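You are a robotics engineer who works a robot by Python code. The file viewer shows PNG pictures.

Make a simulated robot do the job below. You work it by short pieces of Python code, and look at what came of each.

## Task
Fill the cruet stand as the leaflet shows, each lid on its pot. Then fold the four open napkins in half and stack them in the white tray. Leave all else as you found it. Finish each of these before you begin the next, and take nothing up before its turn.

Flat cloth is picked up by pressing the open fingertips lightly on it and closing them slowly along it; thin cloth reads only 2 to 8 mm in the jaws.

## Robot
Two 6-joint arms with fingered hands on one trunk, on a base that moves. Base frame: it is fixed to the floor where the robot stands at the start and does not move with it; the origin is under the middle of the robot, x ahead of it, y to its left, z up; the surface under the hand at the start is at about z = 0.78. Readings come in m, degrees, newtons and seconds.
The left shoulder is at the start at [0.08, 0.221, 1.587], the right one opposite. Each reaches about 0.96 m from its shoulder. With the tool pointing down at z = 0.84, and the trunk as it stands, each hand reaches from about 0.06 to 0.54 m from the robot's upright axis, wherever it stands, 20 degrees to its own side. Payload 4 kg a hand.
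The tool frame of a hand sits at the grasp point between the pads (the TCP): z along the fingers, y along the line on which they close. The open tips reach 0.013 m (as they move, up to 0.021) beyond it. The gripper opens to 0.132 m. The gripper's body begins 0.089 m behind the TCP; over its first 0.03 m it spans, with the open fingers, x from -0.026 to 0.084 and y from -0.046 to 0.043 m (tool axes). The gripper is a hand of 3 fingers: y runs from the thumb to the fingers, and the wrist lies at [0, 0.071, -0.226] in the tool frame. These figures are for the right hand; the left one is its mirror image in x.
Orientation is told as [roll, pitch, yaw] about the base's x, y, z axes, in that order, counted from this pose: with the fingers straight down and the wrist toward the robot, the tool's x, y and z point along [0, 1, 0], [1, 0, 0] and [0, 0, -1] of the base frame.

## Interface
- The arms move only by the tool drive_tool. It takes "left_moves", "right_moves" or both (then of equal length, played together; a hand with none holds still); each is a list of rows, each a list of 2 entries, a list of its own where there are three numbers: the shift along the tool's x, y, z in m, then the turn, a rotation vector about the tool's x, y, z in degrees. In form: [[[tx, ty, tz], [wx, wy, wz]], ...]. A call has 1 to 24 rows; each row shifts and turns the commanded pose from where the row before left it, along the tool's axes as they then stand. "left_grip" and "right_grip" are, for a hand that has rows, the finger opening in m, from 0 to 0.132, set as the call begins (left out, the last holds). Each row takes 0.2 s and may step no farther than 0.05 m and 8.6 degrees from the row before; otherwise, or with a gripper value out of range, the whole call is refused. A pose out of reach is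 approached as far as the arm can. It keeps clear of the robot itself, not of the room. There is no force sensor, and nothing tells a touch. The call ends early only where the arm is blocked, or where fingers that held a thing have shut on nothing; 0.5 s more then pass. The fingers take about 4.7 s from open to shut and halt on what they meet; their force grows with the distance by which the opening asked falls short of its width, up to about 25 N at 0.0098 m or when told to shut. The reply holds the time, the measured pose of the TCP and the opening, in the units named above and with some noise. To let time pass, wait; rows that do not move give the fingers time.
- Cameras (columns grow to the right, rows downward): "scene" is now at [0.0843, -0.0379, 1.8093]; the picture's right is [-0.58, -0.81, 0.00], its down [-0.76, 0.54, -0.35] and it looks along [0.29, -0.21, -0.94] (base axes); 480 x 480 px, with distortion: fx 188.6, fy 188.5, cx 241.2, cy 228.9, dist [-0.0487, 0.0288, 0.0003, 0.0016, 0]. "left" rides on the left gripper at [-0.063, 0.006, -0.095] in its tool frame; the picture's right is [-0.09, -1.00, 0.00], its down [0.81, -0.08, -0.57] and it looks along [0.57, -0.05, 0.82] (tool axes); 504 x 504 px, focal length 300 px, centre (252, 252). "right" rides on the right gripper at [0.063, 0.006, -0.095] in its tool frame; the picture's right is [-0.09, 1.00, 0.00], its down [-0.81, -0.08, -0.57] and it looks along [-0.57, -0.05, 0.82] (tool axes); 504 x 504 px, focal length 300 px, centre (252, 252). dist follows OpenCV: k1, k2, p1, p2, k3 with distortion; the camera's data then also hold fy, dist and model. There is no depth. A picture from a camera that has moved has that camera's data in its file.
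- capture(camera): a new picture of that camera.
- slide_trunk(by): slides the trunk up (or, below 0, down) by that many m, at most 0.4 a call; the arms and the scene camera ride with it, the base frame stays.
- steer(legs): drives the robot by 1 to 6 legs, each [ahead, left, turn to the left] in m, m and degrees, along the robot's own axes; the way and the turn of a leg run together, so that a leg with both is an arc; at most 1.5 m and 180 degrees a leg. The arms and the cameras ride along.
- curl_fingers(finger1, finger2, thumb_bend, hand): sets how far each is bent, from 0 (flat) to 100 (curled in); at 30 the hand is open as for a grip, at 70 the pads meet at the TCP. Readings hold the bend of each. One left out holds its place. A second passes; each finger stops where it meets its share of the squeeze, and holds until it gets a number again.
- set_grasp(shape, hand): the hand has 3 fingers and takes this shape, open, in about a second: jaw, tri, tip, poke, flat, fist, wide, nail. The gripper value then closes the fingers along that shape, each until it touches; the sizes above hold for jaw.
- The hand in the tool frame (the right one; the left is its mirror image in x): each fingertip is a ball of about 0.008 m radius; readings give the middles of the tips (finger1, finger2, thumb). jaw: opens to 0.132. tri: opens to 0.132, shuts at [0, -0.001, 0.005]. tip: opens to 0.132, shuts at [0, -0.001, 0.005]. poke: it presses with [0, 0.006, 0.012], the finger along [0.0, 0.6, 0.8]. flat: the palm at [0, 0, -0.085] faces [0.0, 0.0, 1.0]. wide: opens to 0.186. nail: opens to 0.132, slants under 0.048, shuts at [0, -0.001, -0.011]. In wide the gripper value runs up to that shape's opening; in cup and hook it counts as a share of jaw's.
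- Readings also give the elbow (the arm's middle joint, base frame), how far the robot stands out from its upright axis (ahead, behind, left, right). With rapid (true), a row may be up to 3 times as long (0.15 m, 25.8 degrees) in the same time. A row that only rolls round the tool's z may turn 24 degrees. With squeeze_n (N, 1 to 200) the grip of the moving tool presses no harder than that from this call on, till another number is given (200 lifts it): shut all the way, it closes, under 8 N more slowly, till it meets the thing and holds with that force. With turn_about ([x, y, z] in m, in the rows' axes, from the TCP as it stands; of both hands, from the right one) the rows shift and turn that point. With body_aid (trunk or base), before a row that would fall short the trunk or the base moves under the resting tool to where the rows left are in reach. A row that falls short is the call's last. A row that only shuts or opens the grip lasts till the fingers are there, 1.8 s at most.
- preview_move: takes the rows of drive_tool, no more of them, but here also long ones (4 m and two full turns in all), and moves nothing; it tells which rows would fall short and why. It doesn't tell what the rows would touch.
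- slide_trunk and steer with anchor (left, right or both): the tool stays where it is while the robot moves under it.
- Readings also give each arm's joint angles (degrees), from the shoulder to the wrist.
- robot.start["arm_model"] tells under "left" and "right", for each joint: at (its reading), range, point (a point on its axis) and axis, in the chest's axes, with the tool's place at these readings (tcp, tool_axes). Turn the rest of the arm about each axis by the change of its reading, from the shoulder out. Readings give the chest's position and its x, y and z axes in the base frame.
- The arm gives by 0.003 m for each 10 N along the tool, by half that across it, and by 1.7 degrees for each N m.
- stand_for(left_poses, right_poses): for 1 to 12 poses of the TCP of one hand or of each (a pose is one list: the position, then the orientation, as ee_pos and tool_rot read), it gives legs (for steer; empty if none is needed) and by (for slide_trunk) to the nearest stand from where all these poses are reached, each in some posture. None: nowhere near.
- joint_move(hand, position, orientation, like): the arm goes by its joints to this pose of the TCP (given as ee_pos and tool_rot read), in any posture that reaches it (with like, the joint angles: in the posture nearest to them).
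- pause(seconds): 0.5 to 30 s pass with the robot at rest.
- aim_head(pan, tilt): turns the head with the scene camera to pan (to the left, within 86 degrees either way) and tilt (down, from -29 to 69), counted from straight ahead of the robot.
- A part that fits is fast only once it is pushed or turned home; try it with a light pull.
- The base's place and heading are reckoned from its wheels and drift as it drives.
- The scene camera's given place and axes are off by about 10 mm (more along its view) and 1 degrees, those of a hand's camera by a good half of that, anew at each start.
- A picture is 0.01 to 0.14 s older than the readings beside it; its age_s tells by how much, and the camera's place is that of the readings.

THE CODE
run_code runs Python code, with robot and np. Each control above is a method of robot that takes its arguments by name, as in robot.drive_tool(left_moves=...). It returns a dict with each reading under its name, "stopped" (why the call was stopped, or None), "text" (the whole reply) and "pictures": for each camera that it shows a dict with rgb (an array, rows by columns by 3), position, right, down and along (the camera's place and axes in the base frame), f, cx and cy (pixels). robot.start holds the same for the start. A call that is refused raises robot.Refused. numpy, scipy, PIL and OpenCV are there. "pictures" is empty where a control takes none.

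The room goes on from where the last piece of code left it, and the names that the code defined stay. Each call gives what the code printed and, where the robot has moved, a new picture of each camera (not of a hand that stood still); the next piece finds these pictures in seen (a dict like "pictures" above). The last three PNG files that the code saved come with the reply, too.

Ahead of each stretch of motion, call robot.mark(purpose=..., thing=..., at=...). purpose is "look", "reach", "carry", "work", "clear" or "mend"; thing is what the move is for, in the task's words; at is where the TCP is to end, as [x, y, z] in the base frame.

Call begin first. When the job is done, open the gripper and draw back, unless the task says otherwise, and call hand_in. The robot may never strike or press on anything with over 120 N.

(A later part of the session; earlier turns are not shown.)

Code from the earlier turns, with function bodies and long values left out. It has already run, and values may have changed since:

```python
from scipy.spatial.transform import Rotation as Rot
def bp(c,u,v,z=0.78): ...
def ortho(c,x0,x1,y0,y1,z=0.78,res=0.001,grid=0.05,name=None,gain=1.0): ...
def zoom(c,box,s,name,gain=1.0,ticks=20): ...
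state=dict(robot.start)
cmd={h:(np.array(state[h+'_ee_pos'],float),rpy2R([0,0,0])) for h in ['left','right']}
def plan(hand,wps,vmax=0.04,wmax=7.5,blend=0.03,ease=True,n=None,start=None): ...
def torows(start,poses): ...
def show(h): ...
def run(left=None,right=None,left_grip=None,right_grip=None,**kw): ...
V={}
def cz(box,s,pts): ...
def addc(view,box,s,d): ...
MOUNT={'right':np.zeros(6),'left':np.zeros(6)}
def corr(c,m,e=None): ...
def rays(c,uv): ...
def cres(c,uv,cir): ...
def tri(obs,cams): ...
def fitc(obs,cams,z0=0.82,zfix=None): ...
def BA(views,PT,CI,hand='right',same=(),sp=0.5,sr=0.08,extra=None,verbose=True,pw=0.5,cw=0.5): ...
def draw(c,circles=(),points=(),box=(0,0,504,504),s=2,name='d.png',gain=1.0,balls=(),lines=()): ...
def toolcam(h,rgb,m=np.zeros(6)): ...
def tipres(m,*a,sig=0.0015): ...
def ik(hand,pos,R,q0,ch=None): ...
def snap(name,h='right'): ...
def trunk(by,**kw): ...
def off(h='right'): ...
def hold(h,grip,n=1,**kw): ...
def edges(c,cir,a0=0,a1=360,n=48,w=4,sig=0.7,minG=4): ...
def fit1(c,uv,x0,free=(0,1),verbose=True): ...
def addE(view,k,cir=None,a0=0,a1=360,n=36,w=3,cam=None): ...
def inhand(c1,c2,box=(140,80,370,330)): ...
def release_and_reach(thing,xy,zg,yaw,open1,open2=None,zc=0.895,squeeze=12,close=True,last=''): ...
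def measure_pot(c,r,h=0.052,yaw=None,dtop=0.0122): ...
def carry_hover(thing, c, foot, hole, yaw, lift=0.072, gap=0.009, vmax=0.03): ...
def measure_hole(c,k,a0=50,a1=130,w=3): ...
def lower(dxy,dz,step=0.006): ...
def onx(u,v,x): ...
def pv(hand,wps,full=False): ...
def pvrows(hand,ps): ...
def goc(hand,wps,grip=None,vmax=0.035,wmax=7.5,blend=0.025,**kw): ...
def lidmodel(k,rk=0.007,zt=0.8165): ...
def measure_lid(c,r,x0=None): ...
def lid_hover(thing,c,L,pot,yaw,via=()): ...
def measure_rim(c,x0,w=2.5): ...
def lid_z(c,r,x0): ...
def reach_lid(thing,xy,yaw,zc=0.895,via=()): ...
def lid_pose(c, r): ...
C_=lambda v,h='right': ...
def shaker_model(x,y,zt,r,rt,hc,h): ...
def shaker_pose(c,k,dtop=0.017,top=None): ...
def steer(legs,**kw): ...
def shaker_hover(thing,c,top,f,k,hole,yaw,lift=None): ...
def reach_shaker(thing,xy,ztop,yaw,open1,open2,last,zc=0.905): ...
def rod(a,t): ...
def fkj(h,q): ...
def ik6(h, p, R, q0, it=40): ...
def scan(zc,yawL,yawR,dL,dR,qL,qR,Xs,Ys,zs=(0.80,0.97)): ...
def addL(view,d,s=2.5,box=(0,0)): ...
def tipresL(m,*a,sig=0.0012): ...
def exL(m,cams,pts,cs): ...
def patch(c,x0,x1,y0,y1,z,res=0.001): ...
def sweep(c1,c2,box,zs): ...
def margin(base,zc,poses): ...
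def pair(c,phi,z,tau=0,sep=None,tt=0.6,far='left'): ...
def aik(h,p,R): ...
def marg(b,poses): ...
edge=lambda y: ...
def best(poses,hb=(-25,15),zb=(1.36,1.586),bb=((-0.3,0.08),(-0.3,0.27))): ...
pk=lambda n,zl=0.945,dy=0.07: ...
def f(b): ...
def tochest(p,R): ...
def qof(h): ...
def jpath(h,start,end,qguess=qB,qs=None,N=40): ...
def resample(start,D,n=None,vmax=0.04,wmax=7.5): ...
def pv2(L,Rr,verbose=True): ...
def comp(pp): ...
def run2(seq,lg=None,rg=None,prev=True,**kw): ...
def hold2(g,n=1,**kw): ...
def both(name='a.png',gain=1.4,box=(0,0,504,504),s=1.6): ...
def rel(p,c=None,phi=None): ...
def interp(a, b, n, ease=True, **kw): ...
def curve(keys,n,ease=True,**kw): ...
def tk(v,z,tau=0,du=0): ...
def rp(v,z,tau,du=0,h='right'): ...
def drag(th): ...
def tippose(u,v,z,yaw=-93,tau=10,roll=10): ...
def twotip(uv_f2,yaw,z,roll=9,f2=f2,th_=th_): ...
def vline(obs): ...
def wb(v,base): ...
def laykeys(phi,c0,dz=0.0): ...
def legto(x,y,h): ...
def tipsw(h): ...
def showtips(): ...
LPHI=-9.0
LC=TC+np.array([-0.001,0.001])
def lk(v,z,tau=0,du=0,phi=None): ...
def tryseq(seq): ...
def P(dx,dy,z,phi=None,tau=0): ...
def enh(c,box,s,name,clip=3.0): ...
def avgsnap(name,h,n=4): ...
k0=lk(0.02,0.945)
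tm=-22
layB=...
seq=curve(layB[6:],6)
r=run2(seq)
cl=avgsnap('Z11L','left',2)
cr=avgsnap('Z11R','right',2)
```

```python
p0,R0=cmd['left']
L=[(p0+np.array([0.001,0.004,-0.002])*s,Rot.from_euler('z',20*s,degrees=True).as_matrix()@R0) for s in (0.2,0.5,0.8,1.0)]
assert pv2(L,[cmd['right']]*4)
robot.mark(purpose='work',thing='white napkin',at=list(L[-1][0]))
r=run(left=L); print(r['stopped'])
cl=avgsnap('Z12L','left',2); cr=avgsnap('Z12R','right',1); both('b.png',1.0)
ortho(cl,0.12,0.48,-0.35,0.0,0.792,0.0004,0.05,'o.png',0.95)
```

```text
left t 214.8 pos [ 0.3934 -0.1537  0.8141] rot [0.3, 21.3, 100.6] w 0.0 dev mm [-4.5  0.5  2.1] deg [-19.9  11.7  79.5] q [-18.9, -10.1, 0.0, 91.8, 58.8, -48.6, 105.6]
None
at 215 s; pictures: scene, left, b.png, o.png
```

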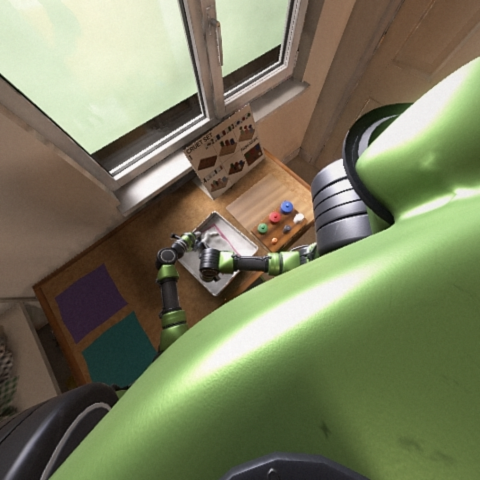

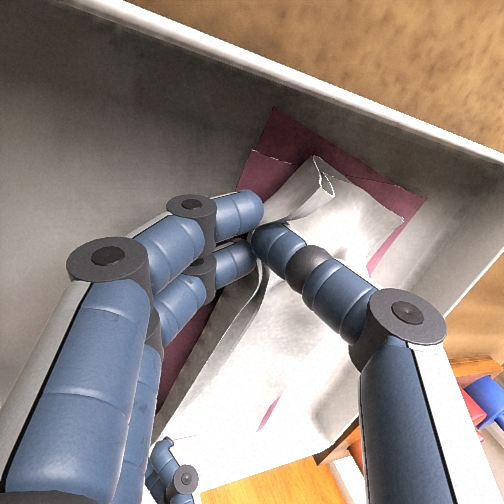

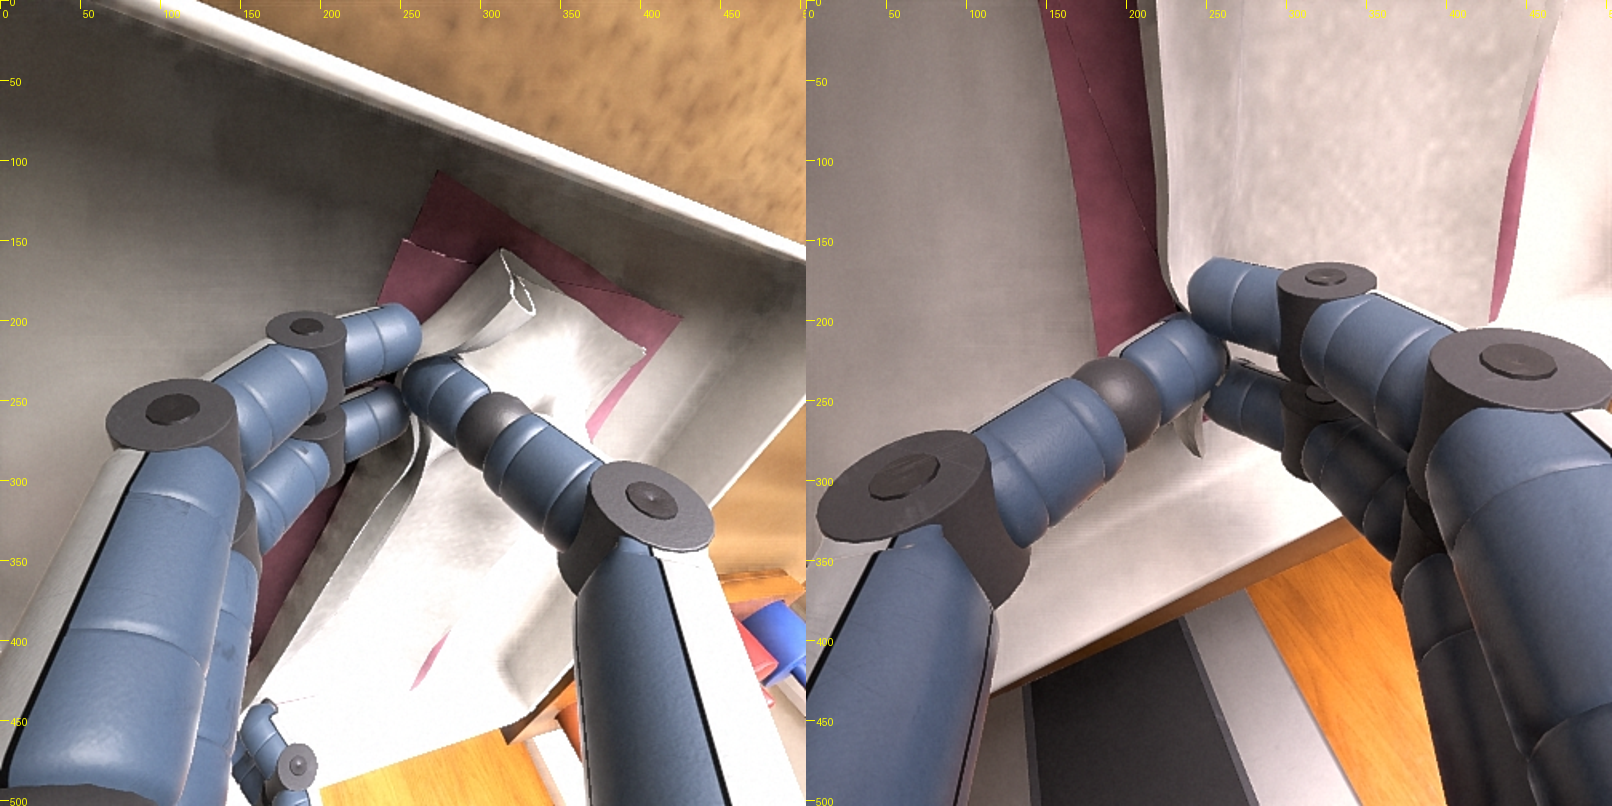

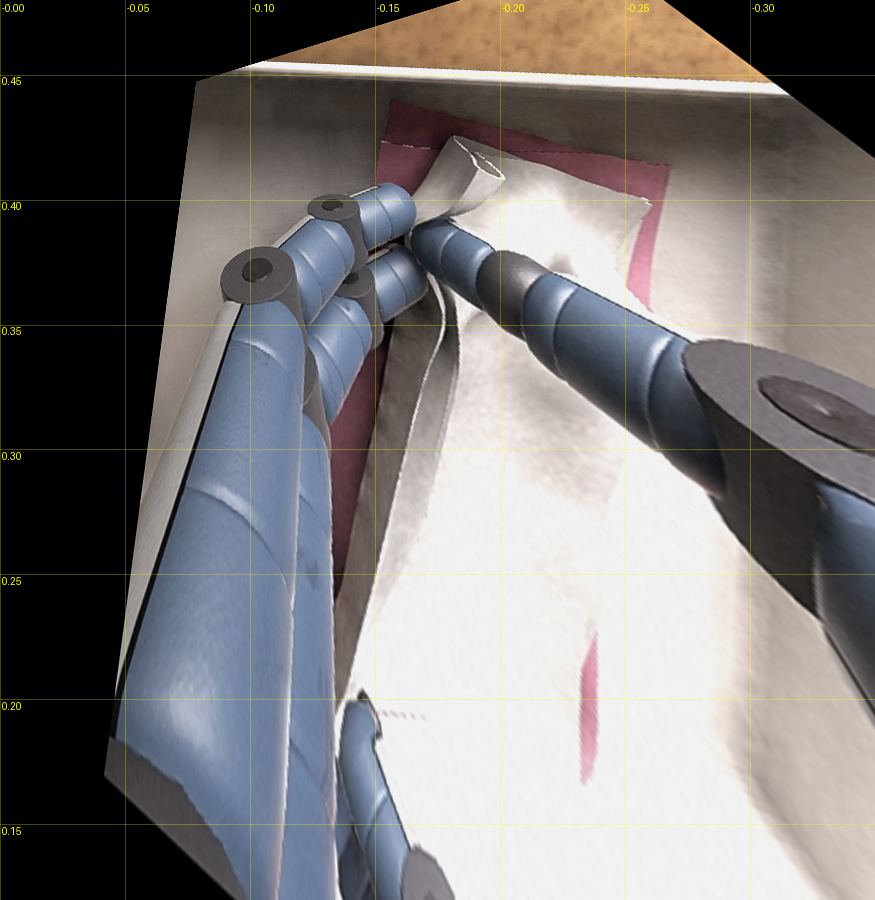

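```python
R0=np.array([[0,1,0],[1,0,0],[0,0,-1.0]])
show('left'); show('right')
import types
mine={'A','B','L','P','p0','k0','k1','ks','tail','seq','sc','lg','rows','ims','tm','s','tgt','Rr','PC','vN','LC','lay','wp','zs','WC'}
for nme,f in list(globals().items()):
    if isinstance(f,types.FunctionType):
        def names(co):
            s=set(co.co_names)
            for k in co.co_consts:
                if isinstance(k,types.CodeType): s|=names(k)
            return s
        u=names(f.__code__)&mine
        if u: print(nme,u)
cl=avgsnap('Z12L','left',2); cr=avgsnap('Z12R','right',1)
ortho(cl,0.12,0.48,-0.35,0.0,0.79,0.0004,0.05,'o.png',0.95)
```

```text
left t 214.8 pos [ 0.3934 -0.1537  0.8141] rot [0.3, 21.3, 100.6] w 0.0 dev mm [-4.5  0.5  2.1] deg [ 0.   0.3 -0.5] q [-18.9, -10.1, 0.0, 91.8, 58.8, -48.6, 105.6]
right t 214.8 pos [ 0.2173 -0.1304  0.8167] rot [0.3, -22.4, -99.3] w 0.0 dev mm [ 1.6 -1.1  0.2] deg [ 0.2 -0.3 -0.2] q [-51.2, -17.0, 0.0, 106.7, 12.0, -76.8, 135.1]
P {'A'}
drag {'p0'}
lk {'LC'}
at 215 s; pictures: o.png
```

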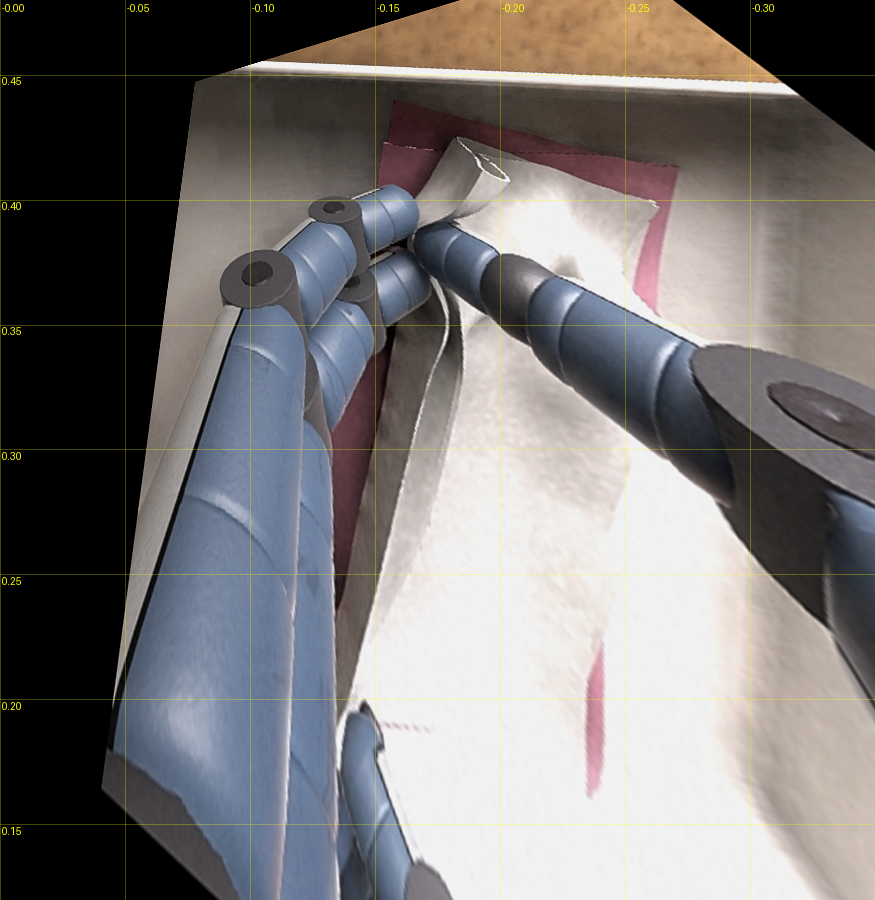

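```python
vL=np.array([-np.sin(np.radians(LPHI)),np.cos(np.radians(LPHI)),0]); uL=np.array([vL[1],-vL[0],0])
pl,Rl=cmd['left']; pr,Rq=cmd['right']
ss=(0.05,0.2,0.4,0.6,0.8,0.95,1.0)
L=[(pl+(vL*0.016+[0,0,0.002])*s,Rot.from_euler('z',-10*s,degrees=True).as_matrix()@Rl) for s in ss]; Rr=[(pr+vL*0.016*s,Rq) for s in ss]
assert pv2(L,Rr)
robot.mark(purpose='clear',thing='white napkin',at=list(L[-1][0]))
r=run(left=L,right=Rr,left_grip=0.03,right_grip=0.03); print(r['stopped'])
cl=avgsnap('Z13L','left',2); cr=avgsnap('Z13R','right',1); both('b.png',1.0)
ortho(cl,0.12,0.48,-0.35,0.0,0.792,0.0004,0.05,'o.png',0.95)
```

```text
left t 217.2 pos [ 0.3981 -0.138   0.8169] rot [-0.1, 21.2, 91.0] w 0.0308 dev mm [-2.3  0.4  2.9] deg [ 0.2 -0.1  0. ] q [-13.5, -7.9, 0.0, 90.3, 61.3, -61.6, 97.1]
right t 217.2 pos [ 0.2183 -0.1139  0.8164] rot [0.2, -22.4, -99.2] w 0.0304 dev mm [ 0.1 -0.4 -0.1] deg [ 0.2 -0.2 -0.1] q [-53.7, -15.3, 0.0, 105.3, 11.5, -76.7, 137.7]
None
at 217 s; pictures: scene, right, left, b.png, o.png
```

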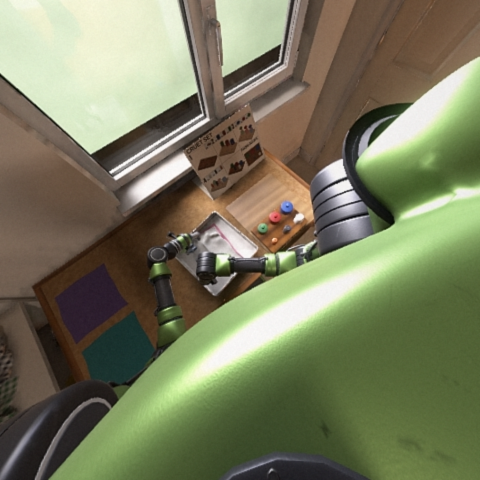

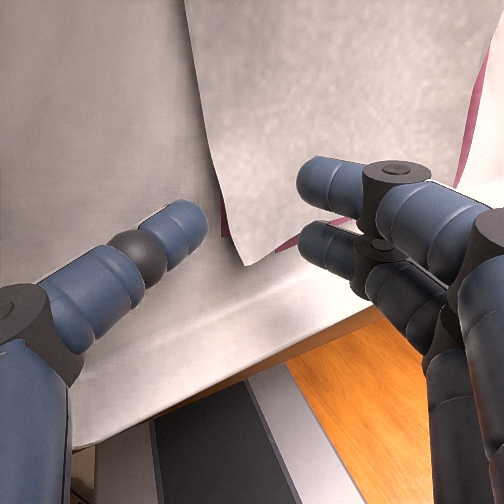

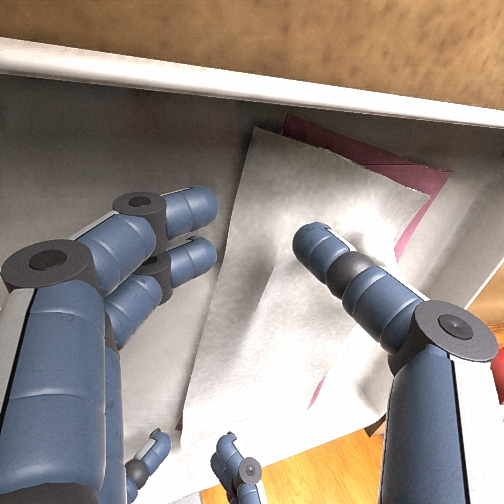

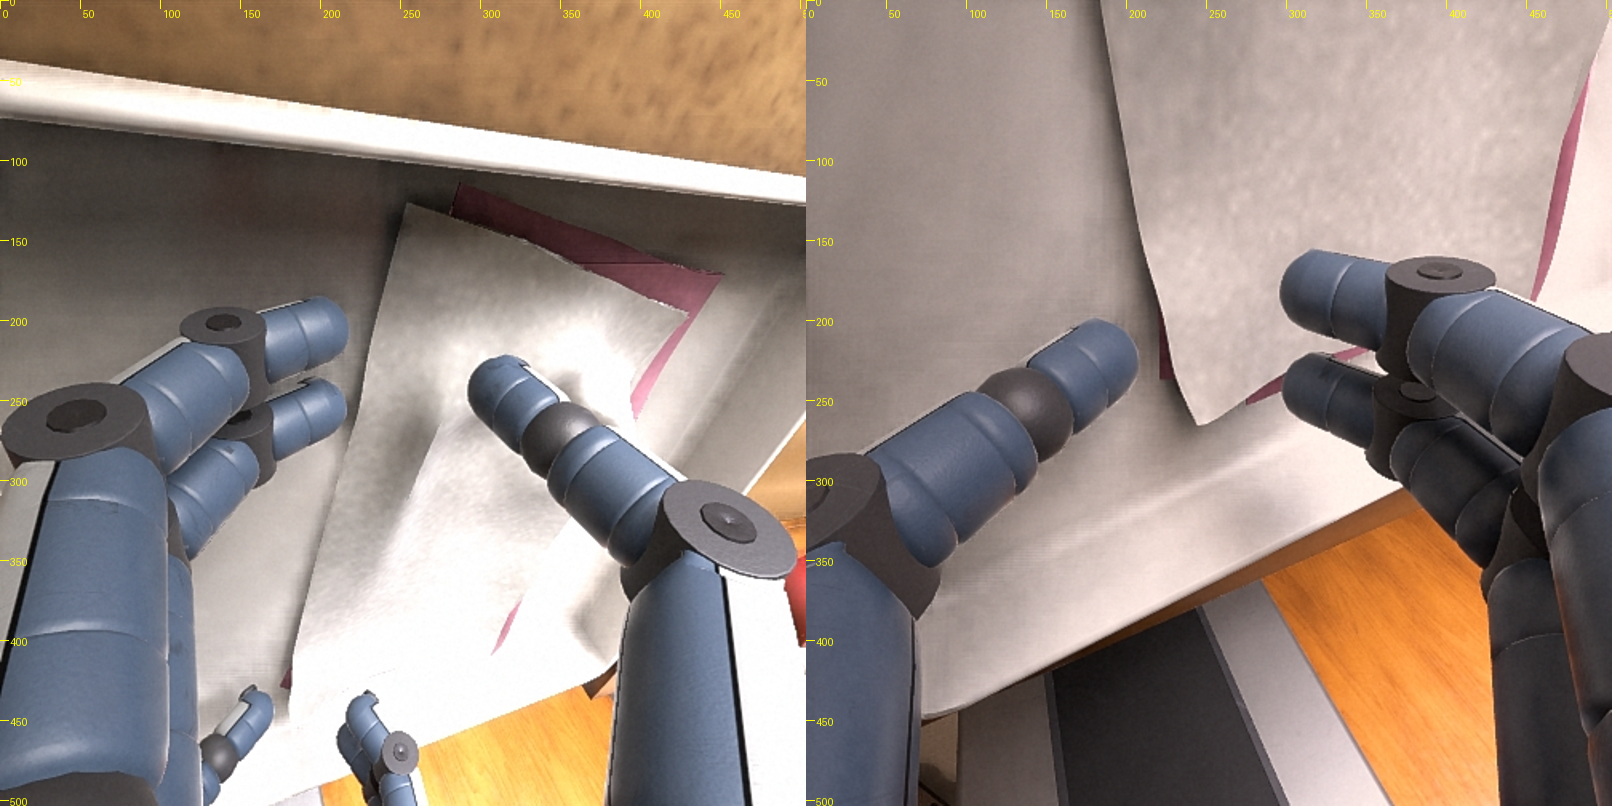

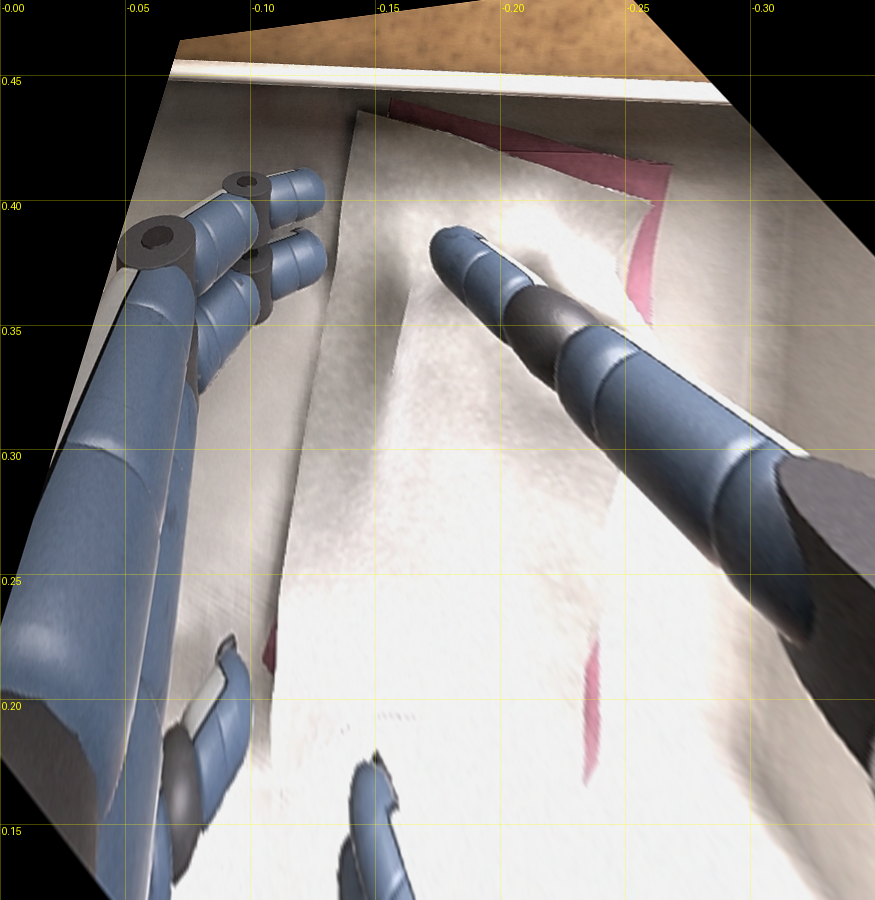

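```python
tg=comp(pair(lk(0.0,0.875)[:2],LPHI,0.875))
mid={h:(cmd[h][0]+[0,0,0.025],cmd[h][1]) for h in cmd}
L=plan('left',[mid['left'],tg['left']],n=7); Rr=plan('right',[mid['right'],tg['right']],n=7)
assert pv2(L,Rr)
robot.mark(purpose='clear',thing='white napkin',at=list(L[-1][0]))
r=run(left=L,right=Rr); print(r['stopped'])
cl=avgsnap('Z14L','left',3); cr=avgsnap('Z14R','right',2); both('b.png',1.0)
enh(cl,(130,50,430,420),2.8,'z.png',2.5)
r=robot.capture(camera='scene'); sc=r['pictures']['scene']; zoom(sc,(160,200,280,310),8,'z2.png',gain=1.0)
```

```text
left t 219.3 pos [ 0.3902 -0.1818  0.8742] rot [-0.1, -0.8, 81.0] w 0.0308 dev mm [-2.8  1.1  2.2] deg [ 0.2 -0.1 -0. ] q [-29.4, 2.2, 0.0, 96.3, 32.5, -76.2, 122.5]
right t 219.3 pos [ 0.212  -0.1543  0.8745] rot [-0.1, -0.4, -99.1] w 0.0304 dev mm [ 0.2 -0.3 -0. ] deg [ 0.2  0.1 -0.1] q [-28.4, -28.0, 0.0, 122.4, 36.5, -78.6, 111.4]
None
at 219 s; pictures: scene, right, left, b.png, z.png, z2.png
```

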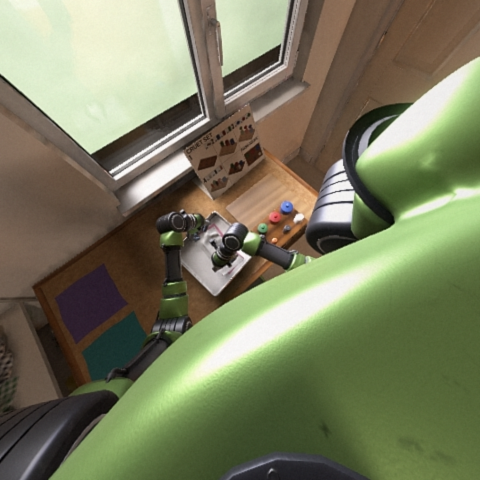

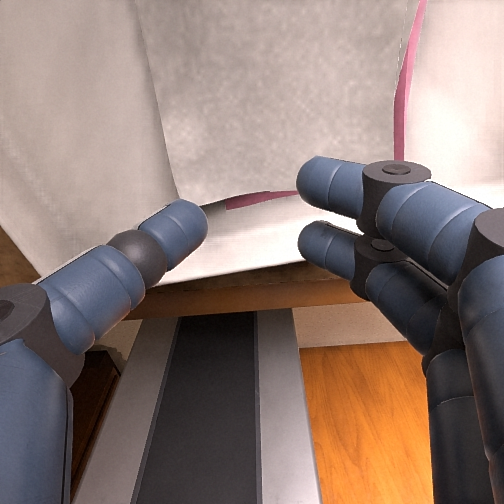

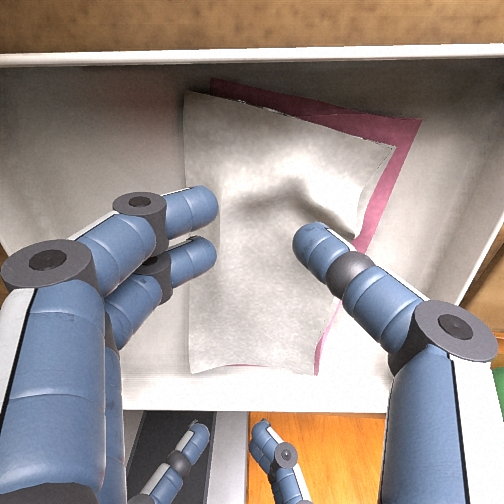

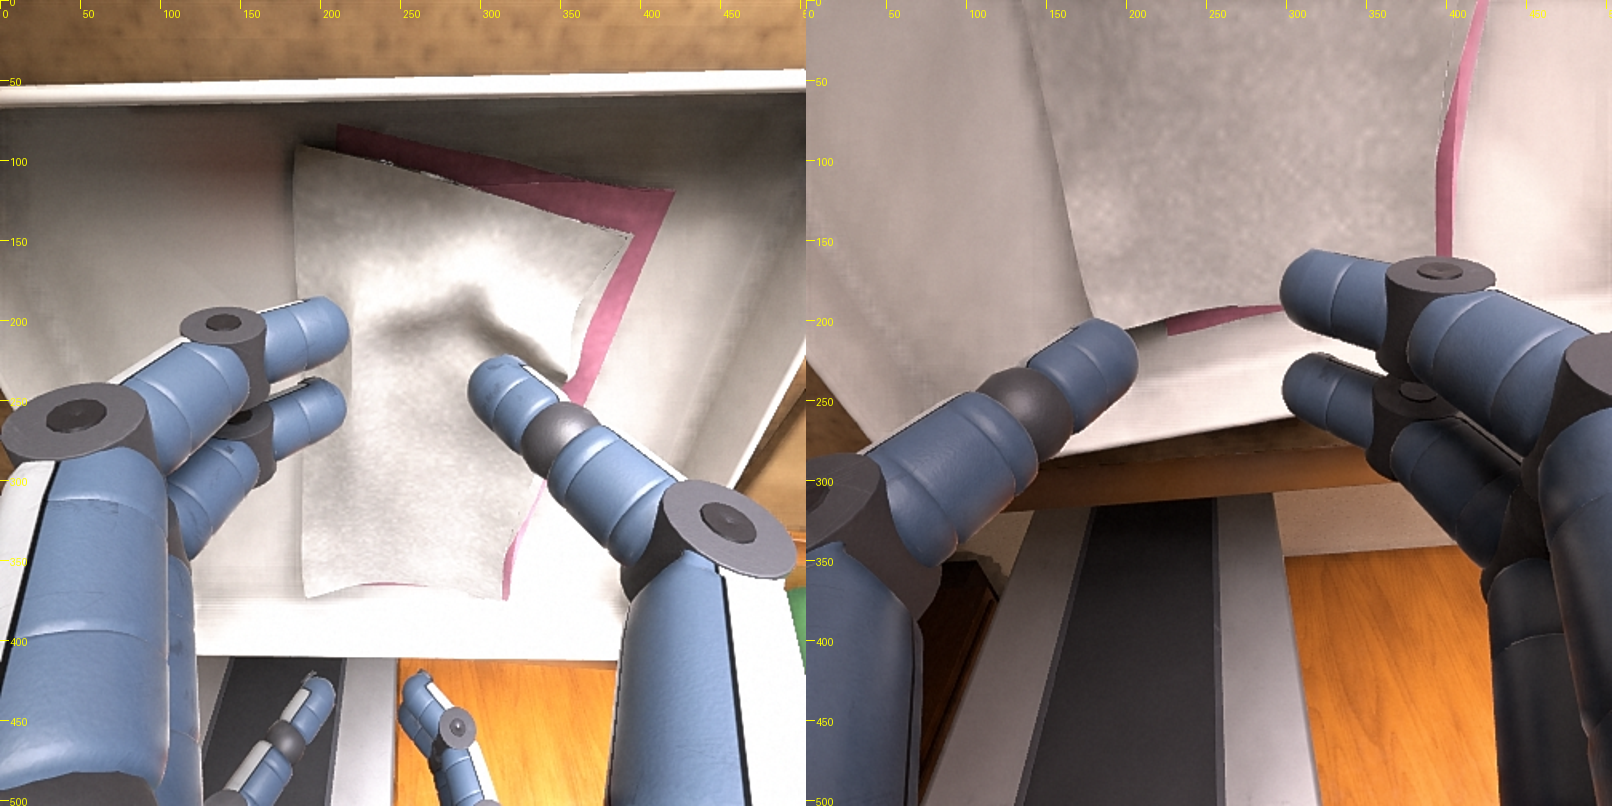

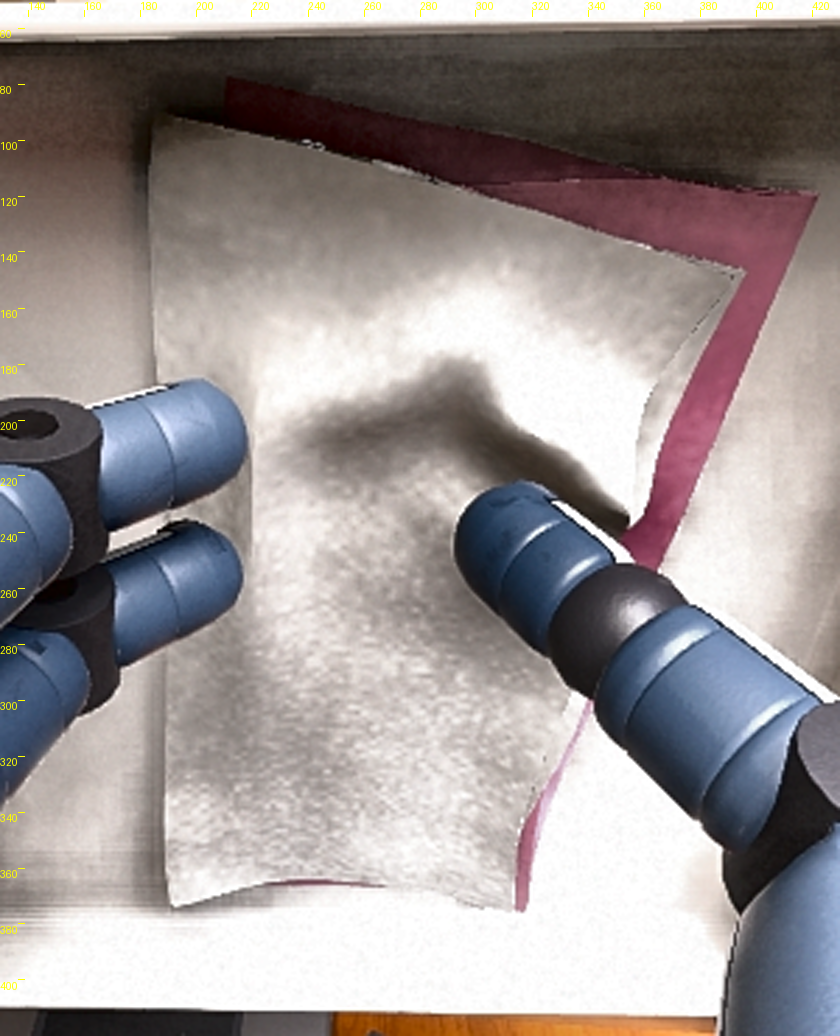

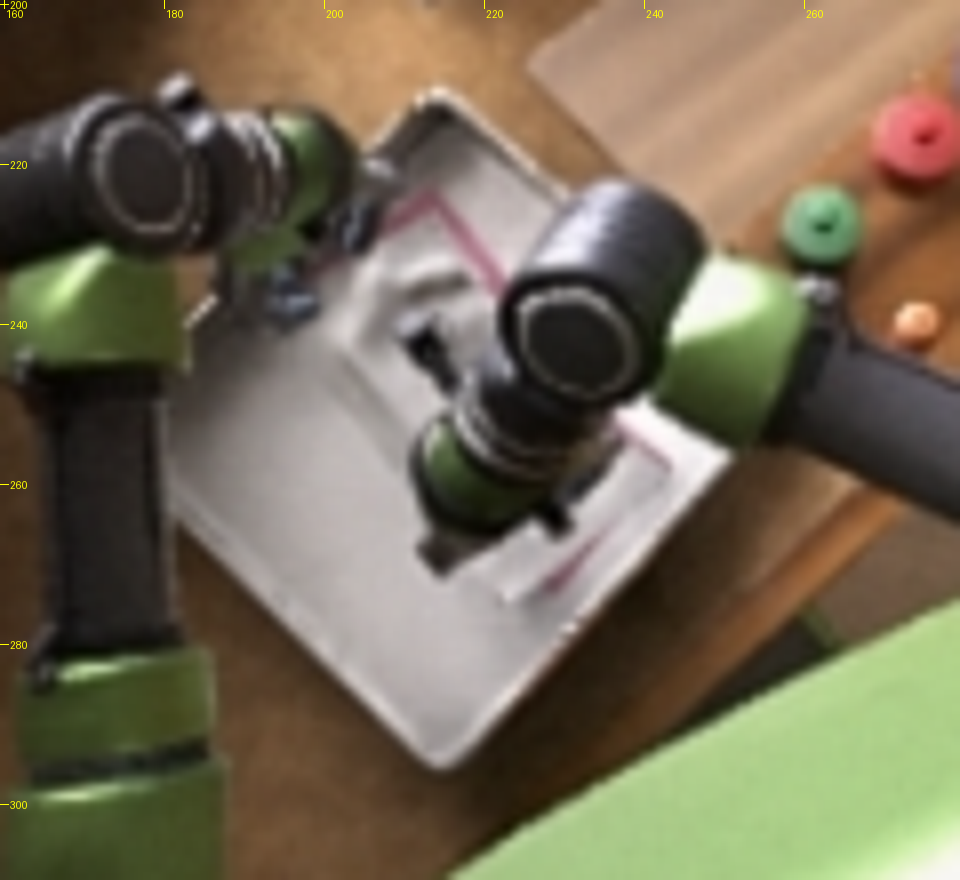

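```python
c12=corr(V['Z12L'],MOUNT['left']); c13=corr(V['Z13L'],MOUNT['left']); c14=corr(V['Z14L'],MOUNT['left'])
enh(c13,(230,100,480,330),4,'z.png',2.0); enh(c14,(230,80,450,290),4.5,'z2.png',2.0)
ortho(cl,0.12,0.48,-0.35,0.0,0.792,0.0004,0.05,'o.png',0.95)
```

```text
at 219 s; pictures: z.png, z2.png, o.png
```

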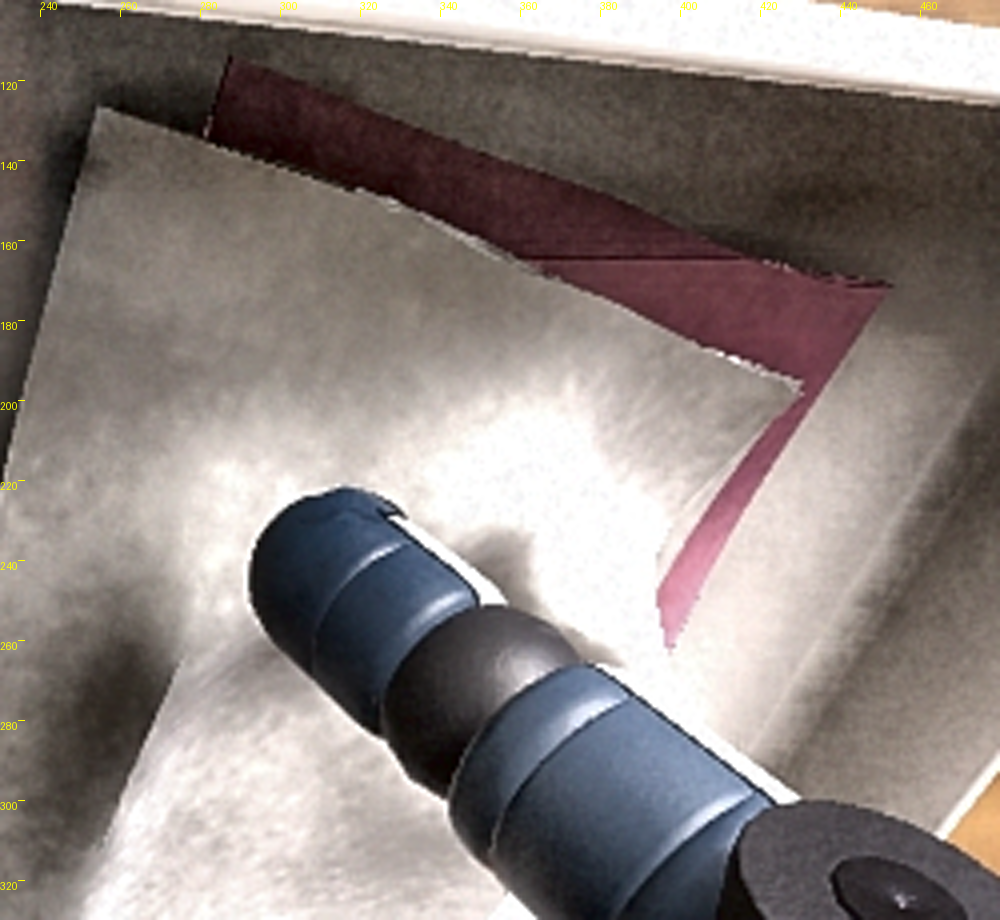

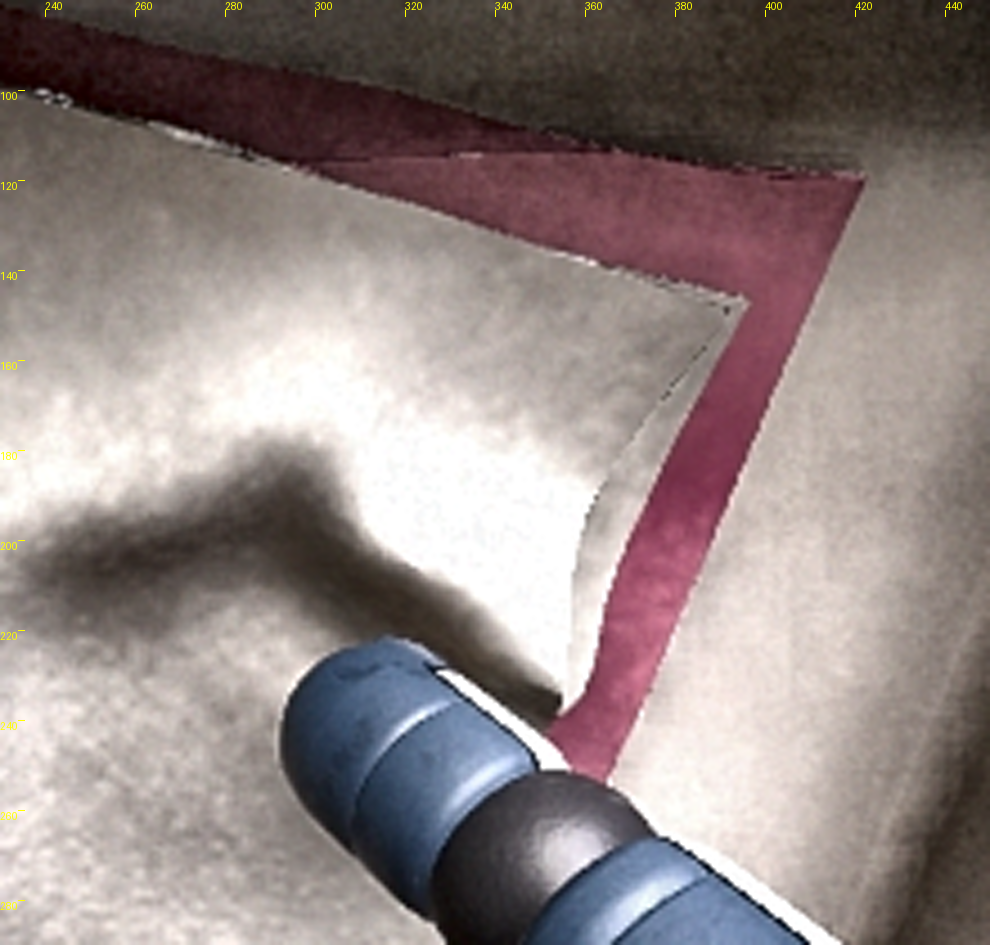

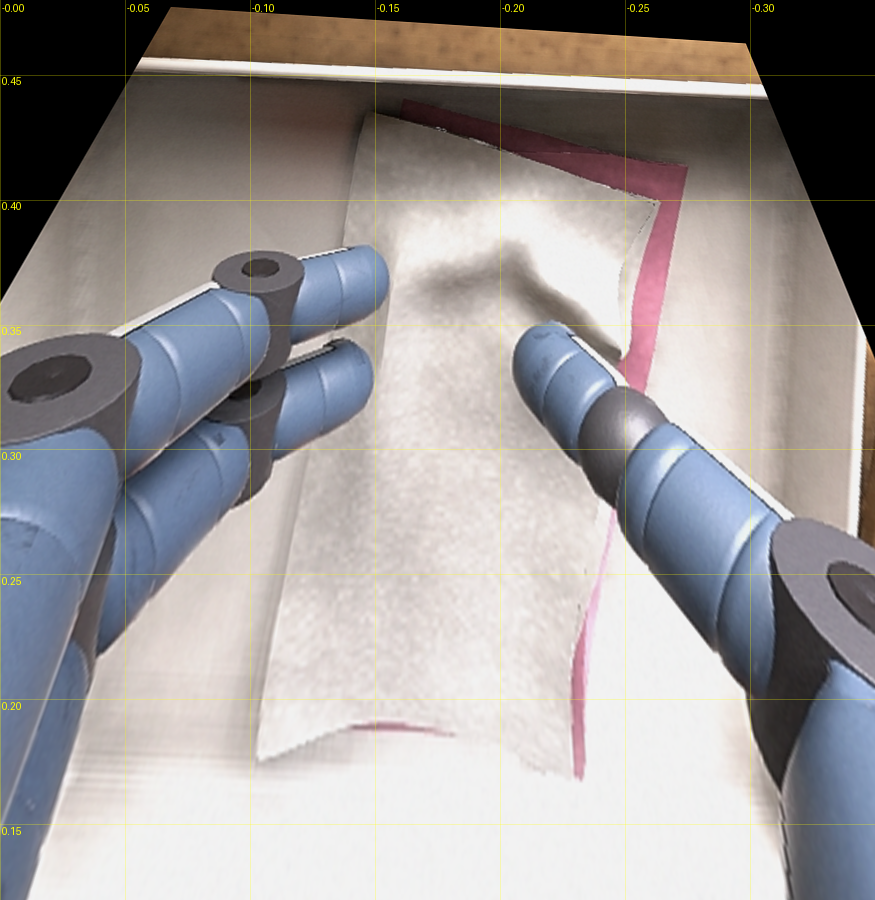

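```python
cams={'a':c13,'b':c14,'c':c12,'r':cr}
for n,o in {'wFR':[('a',431,198),('b',396.5,147)],'pFR':[('a',453,171),('b',422,119),('c',426,198)],'wFL':[('a',254.5,126.5),('b',187,90)],'pFL':[('a',287.5,114),('b',210.5,77),('c',273.5,106)],'pNR':[('a',306,409),('b',317,375)]}.items():
    p=tri(o,cams); print(n,p.round(4),rel(p,LC,LPHI))
for z in (0.80,0.81,0.82):
    print(z,[rel(bp(c14,u,v,z),LC,LPHI) for u,v in [(355,238),(300,188),(240,200)]])
print([rel(bp(c14,u,v,0.792),LC,LPHI) for u,v in [(191,374),(314,375),(187,90),(396.5,147)]])
```

```text
wFR [ 0.3975 -0.2652  0.7898] [ 0.1103 -0.0799]
pFR [ 0.4119 -0.2782  0.7857] [ 0.1266 -0.0905]
wFL [ 0.4344 -0.1463  0.7847] [0.1282 0.0433]
pFL [ 0.4397 -0.1602  0.785 ] [0.1357 0.0304]
pNR [ 0.167  -0.2332  0.7914] [-0.1224 -0.0844]
0.8 [array([ 0.0526, -0.0699]), array([ 0.0843, -0.0264]), array([0.0726, 0.0092])]
0.81 [array([ 0.0587, -0.0654]), array([ 0.0885, -0.0245]), array([0.0775, 0.0091])]
0.82 [array([ 0.0647, -0.0609]), array([ 0.0927, -0.0225]), array([0.0824, 0.0089])]
[array([-0.1348,  0.046 ]), array([-0.1212, -0.081 ]), array([0.1295, 0.0419]), array([ 0.1117, -0.0789])]
at 219 s; pictures: none, as the robot has not moved
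```

```python
OFFS={h:off(h) for h in cmd}
def lp(h,u,v,z,tau=0,phi=None):
    k=lk(v,z,tau,u,phi); pp=comp(pair(k[:2],k[2],k[3],k[4],sep=0.0)); return pp[h]
L1=plan('left',[lp('left',0.045,-0.03,0.84),lp('left',0.018,-0.041,0.8075)],vmax=0.022,blend=0.02)
L2=plan('left',[lp('left',0.109,-0.043,0.8068)],vmax=0.012,start=L1[-1])
R1=plan('right',[lp('right',-0.135,0.02,0.885)],n=len(L1))
L=L1+L2; Rr=R1+[R1[-1]]*len(L2); print(len(L1),len(L2))
assert pv2(L,Rr)
robot.mark(purpose='work',thing='white napkin',at=list(L[-1][0]))
r=run(left=L,right=Rr); print(r['stopped'])
cl=avgsnap('Z15L','left',2); cr=avgsnap('Z15R','right',1); both('b.png',1.0)
ortho(cl,0.12,0.48,-0.35,0.0,0.792,0.0004,0.05,'o.png',0.95)
```

```text
6 9
left t 222.7 pos [ 0.4017 -0.2296  0.8066] rot [-0.1, -0.9, 81.0] w 0.0308 dev mm [-3.   0.1  2. ] deg [ 0.3 -0.1 -0. ] q [-32.9, 9.6, 0.0, 75.9, 33.9, -63.5, 118.1]
right t 222.7 pos [ 0.1704 -0.129   0.8851] rot [0.0, -0.5, -99.1] w 0.0304 dev mm [-0.2 -1.1  0.1] deg [ 0.1 -0.  -0.1] q [-40.4, -33.0, 0.0, 126.9, 33.0, -71.4, 121.3]
None
at 223 s; pictures: scene, right, left, b.png, o.png
```

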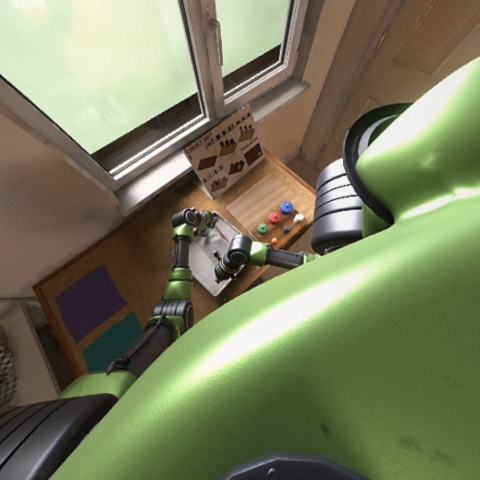

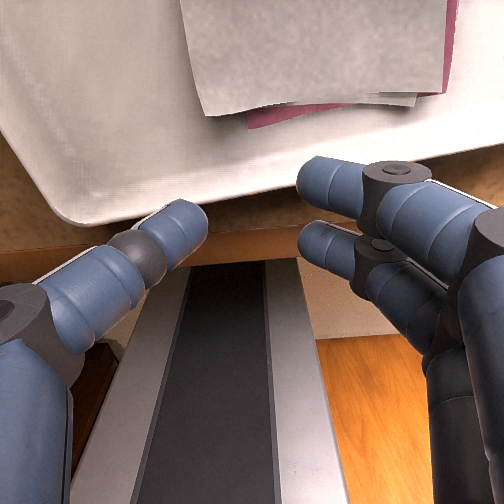

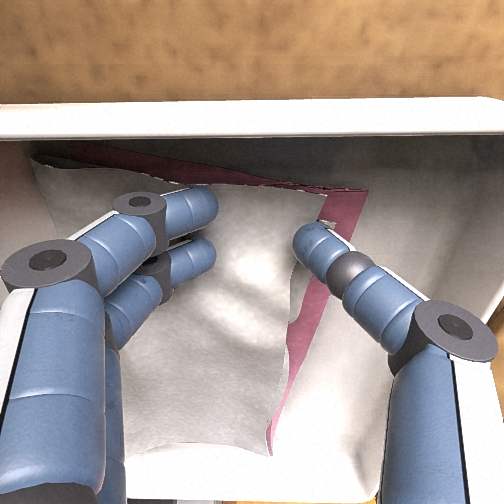

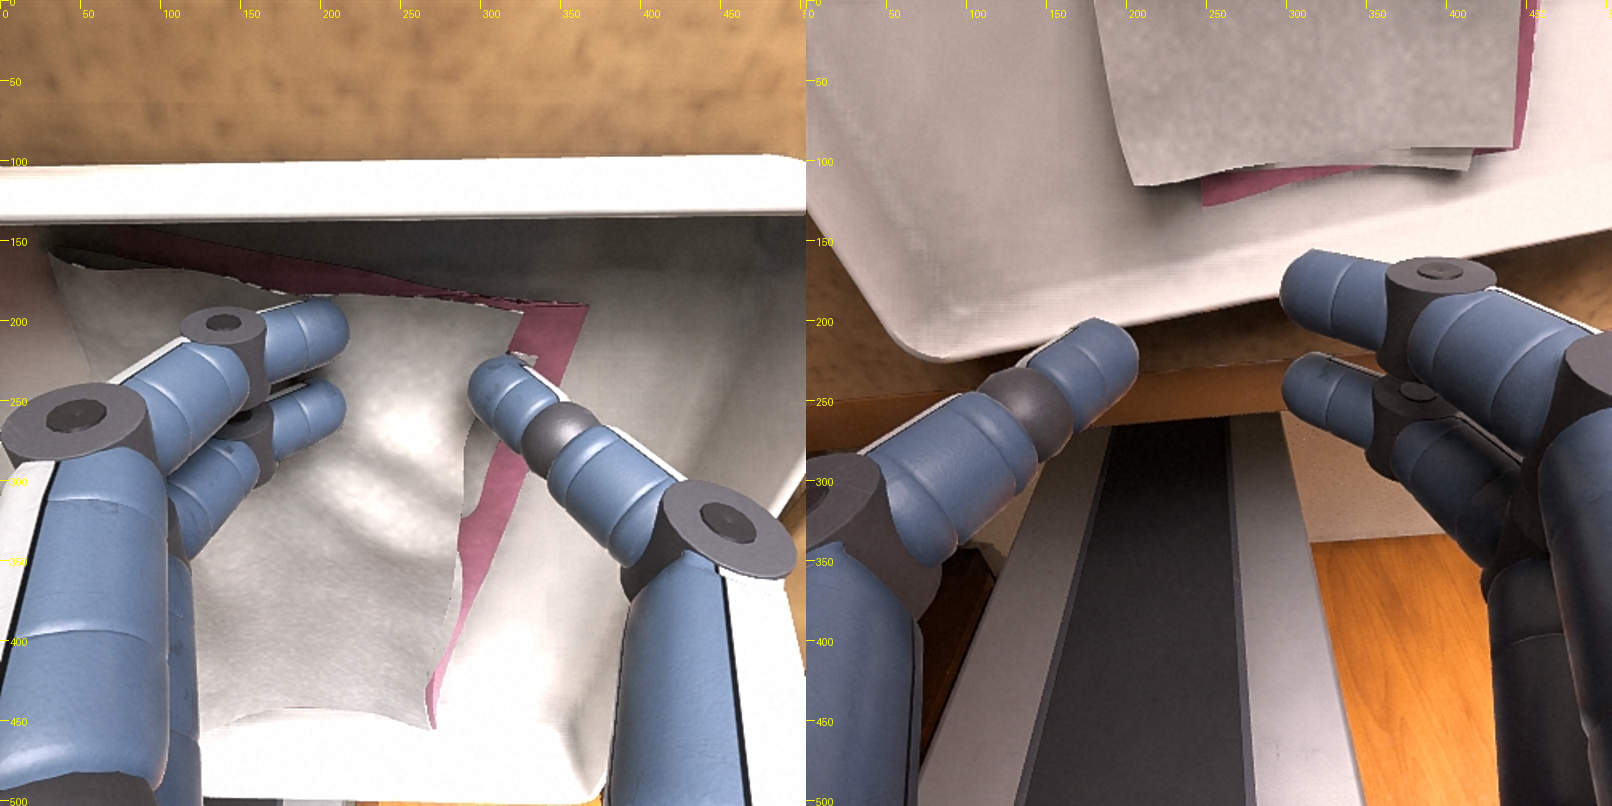

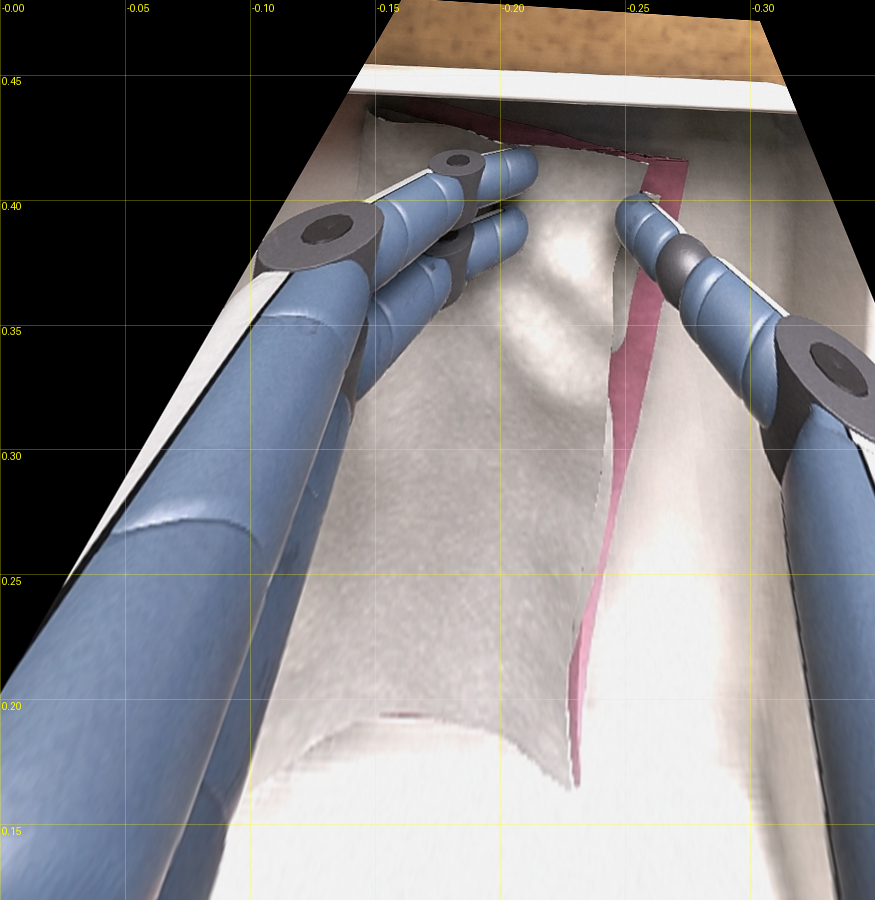

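```python
SEP=0.10
def here(): return [*state['chest position'][:2],state['robot x, y, heading'][2],state['chest position'][2]]
def mapst(b,pp):
    h0=here(); Ra=Rot.from_euler('z',h0[2]-b[2],degrees=True).as_matrix(); o=np.array([b[0],b[1],b[3]]); o0=np.array([h0[0],h0[1],h0[3]])
    return {h:(o0+Ra@(pp[h][0]-o),Ra@pp[h][1]) for h in pp}
def tryst(b,seq):
    s=[mapst(b,x) for x in seq]
    up={h:(cmd[h][0]+[0,0,0.07 if h=='left' else 0],cmd[h][1]) for h in cmd}
    s=[up]+s
    t=robot.preview_move(left_moves=torows(cmd['left'],[x['left'] for x in s]),right_moves=torows(cmd['right'],[x['right'] for x in s]))['text']
    return t.split('\n')[0][:200]
PUC=np.array([0.6034,0.3641])+[-0.004,0.007]
ps=[pair(PUC,-10.5,z) for z in (0.875,0.83,0.793,0.84,0.88,0.92,0.955)]
for b in [(0.09,0.195,0,1.4615),(0.08,0.20,2,1.4615),(0.085,0.19,-4,1.4615)]:
    print(b,marg(b,ps),tryst(b,ps))
```

```text
(0.09, 0.195, 0, 1.4615) (np.float64(8.36947557459473), 6, 'left', 'wrist') right hand would fall short: row 2, 6, 7, 8 (row 2: the arm would meet the other arm; short by 0.026 m and 1.0 degrees; another posture of the arm reaches the last pose; with body_aid the robot looks 
(0.08, 0.2, 2, 1.4615) (np.float64(1.4656875541752417), 2, 'left', 'bend') right hand would fall short: row 7, 8 (row 7: the arm would meet the other arm; short by 0.039 m and 0.0 degrees; another posture of the arm reaches the last pose; with body_aid the robot looks for a 
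(0.085, 0.19, -4, 1.4615) (np.float64(6.885920584716189), 6, 'left', 'wrist') right hand would fall short: row 2, 6, 7, 8 (row 2: the arm would meet the other arm; short by 0.052 m and 2.0 degrees; another posture of the arm reaches the last pose; with body_aid the robot looks
at 223 s; pictures: scene
```

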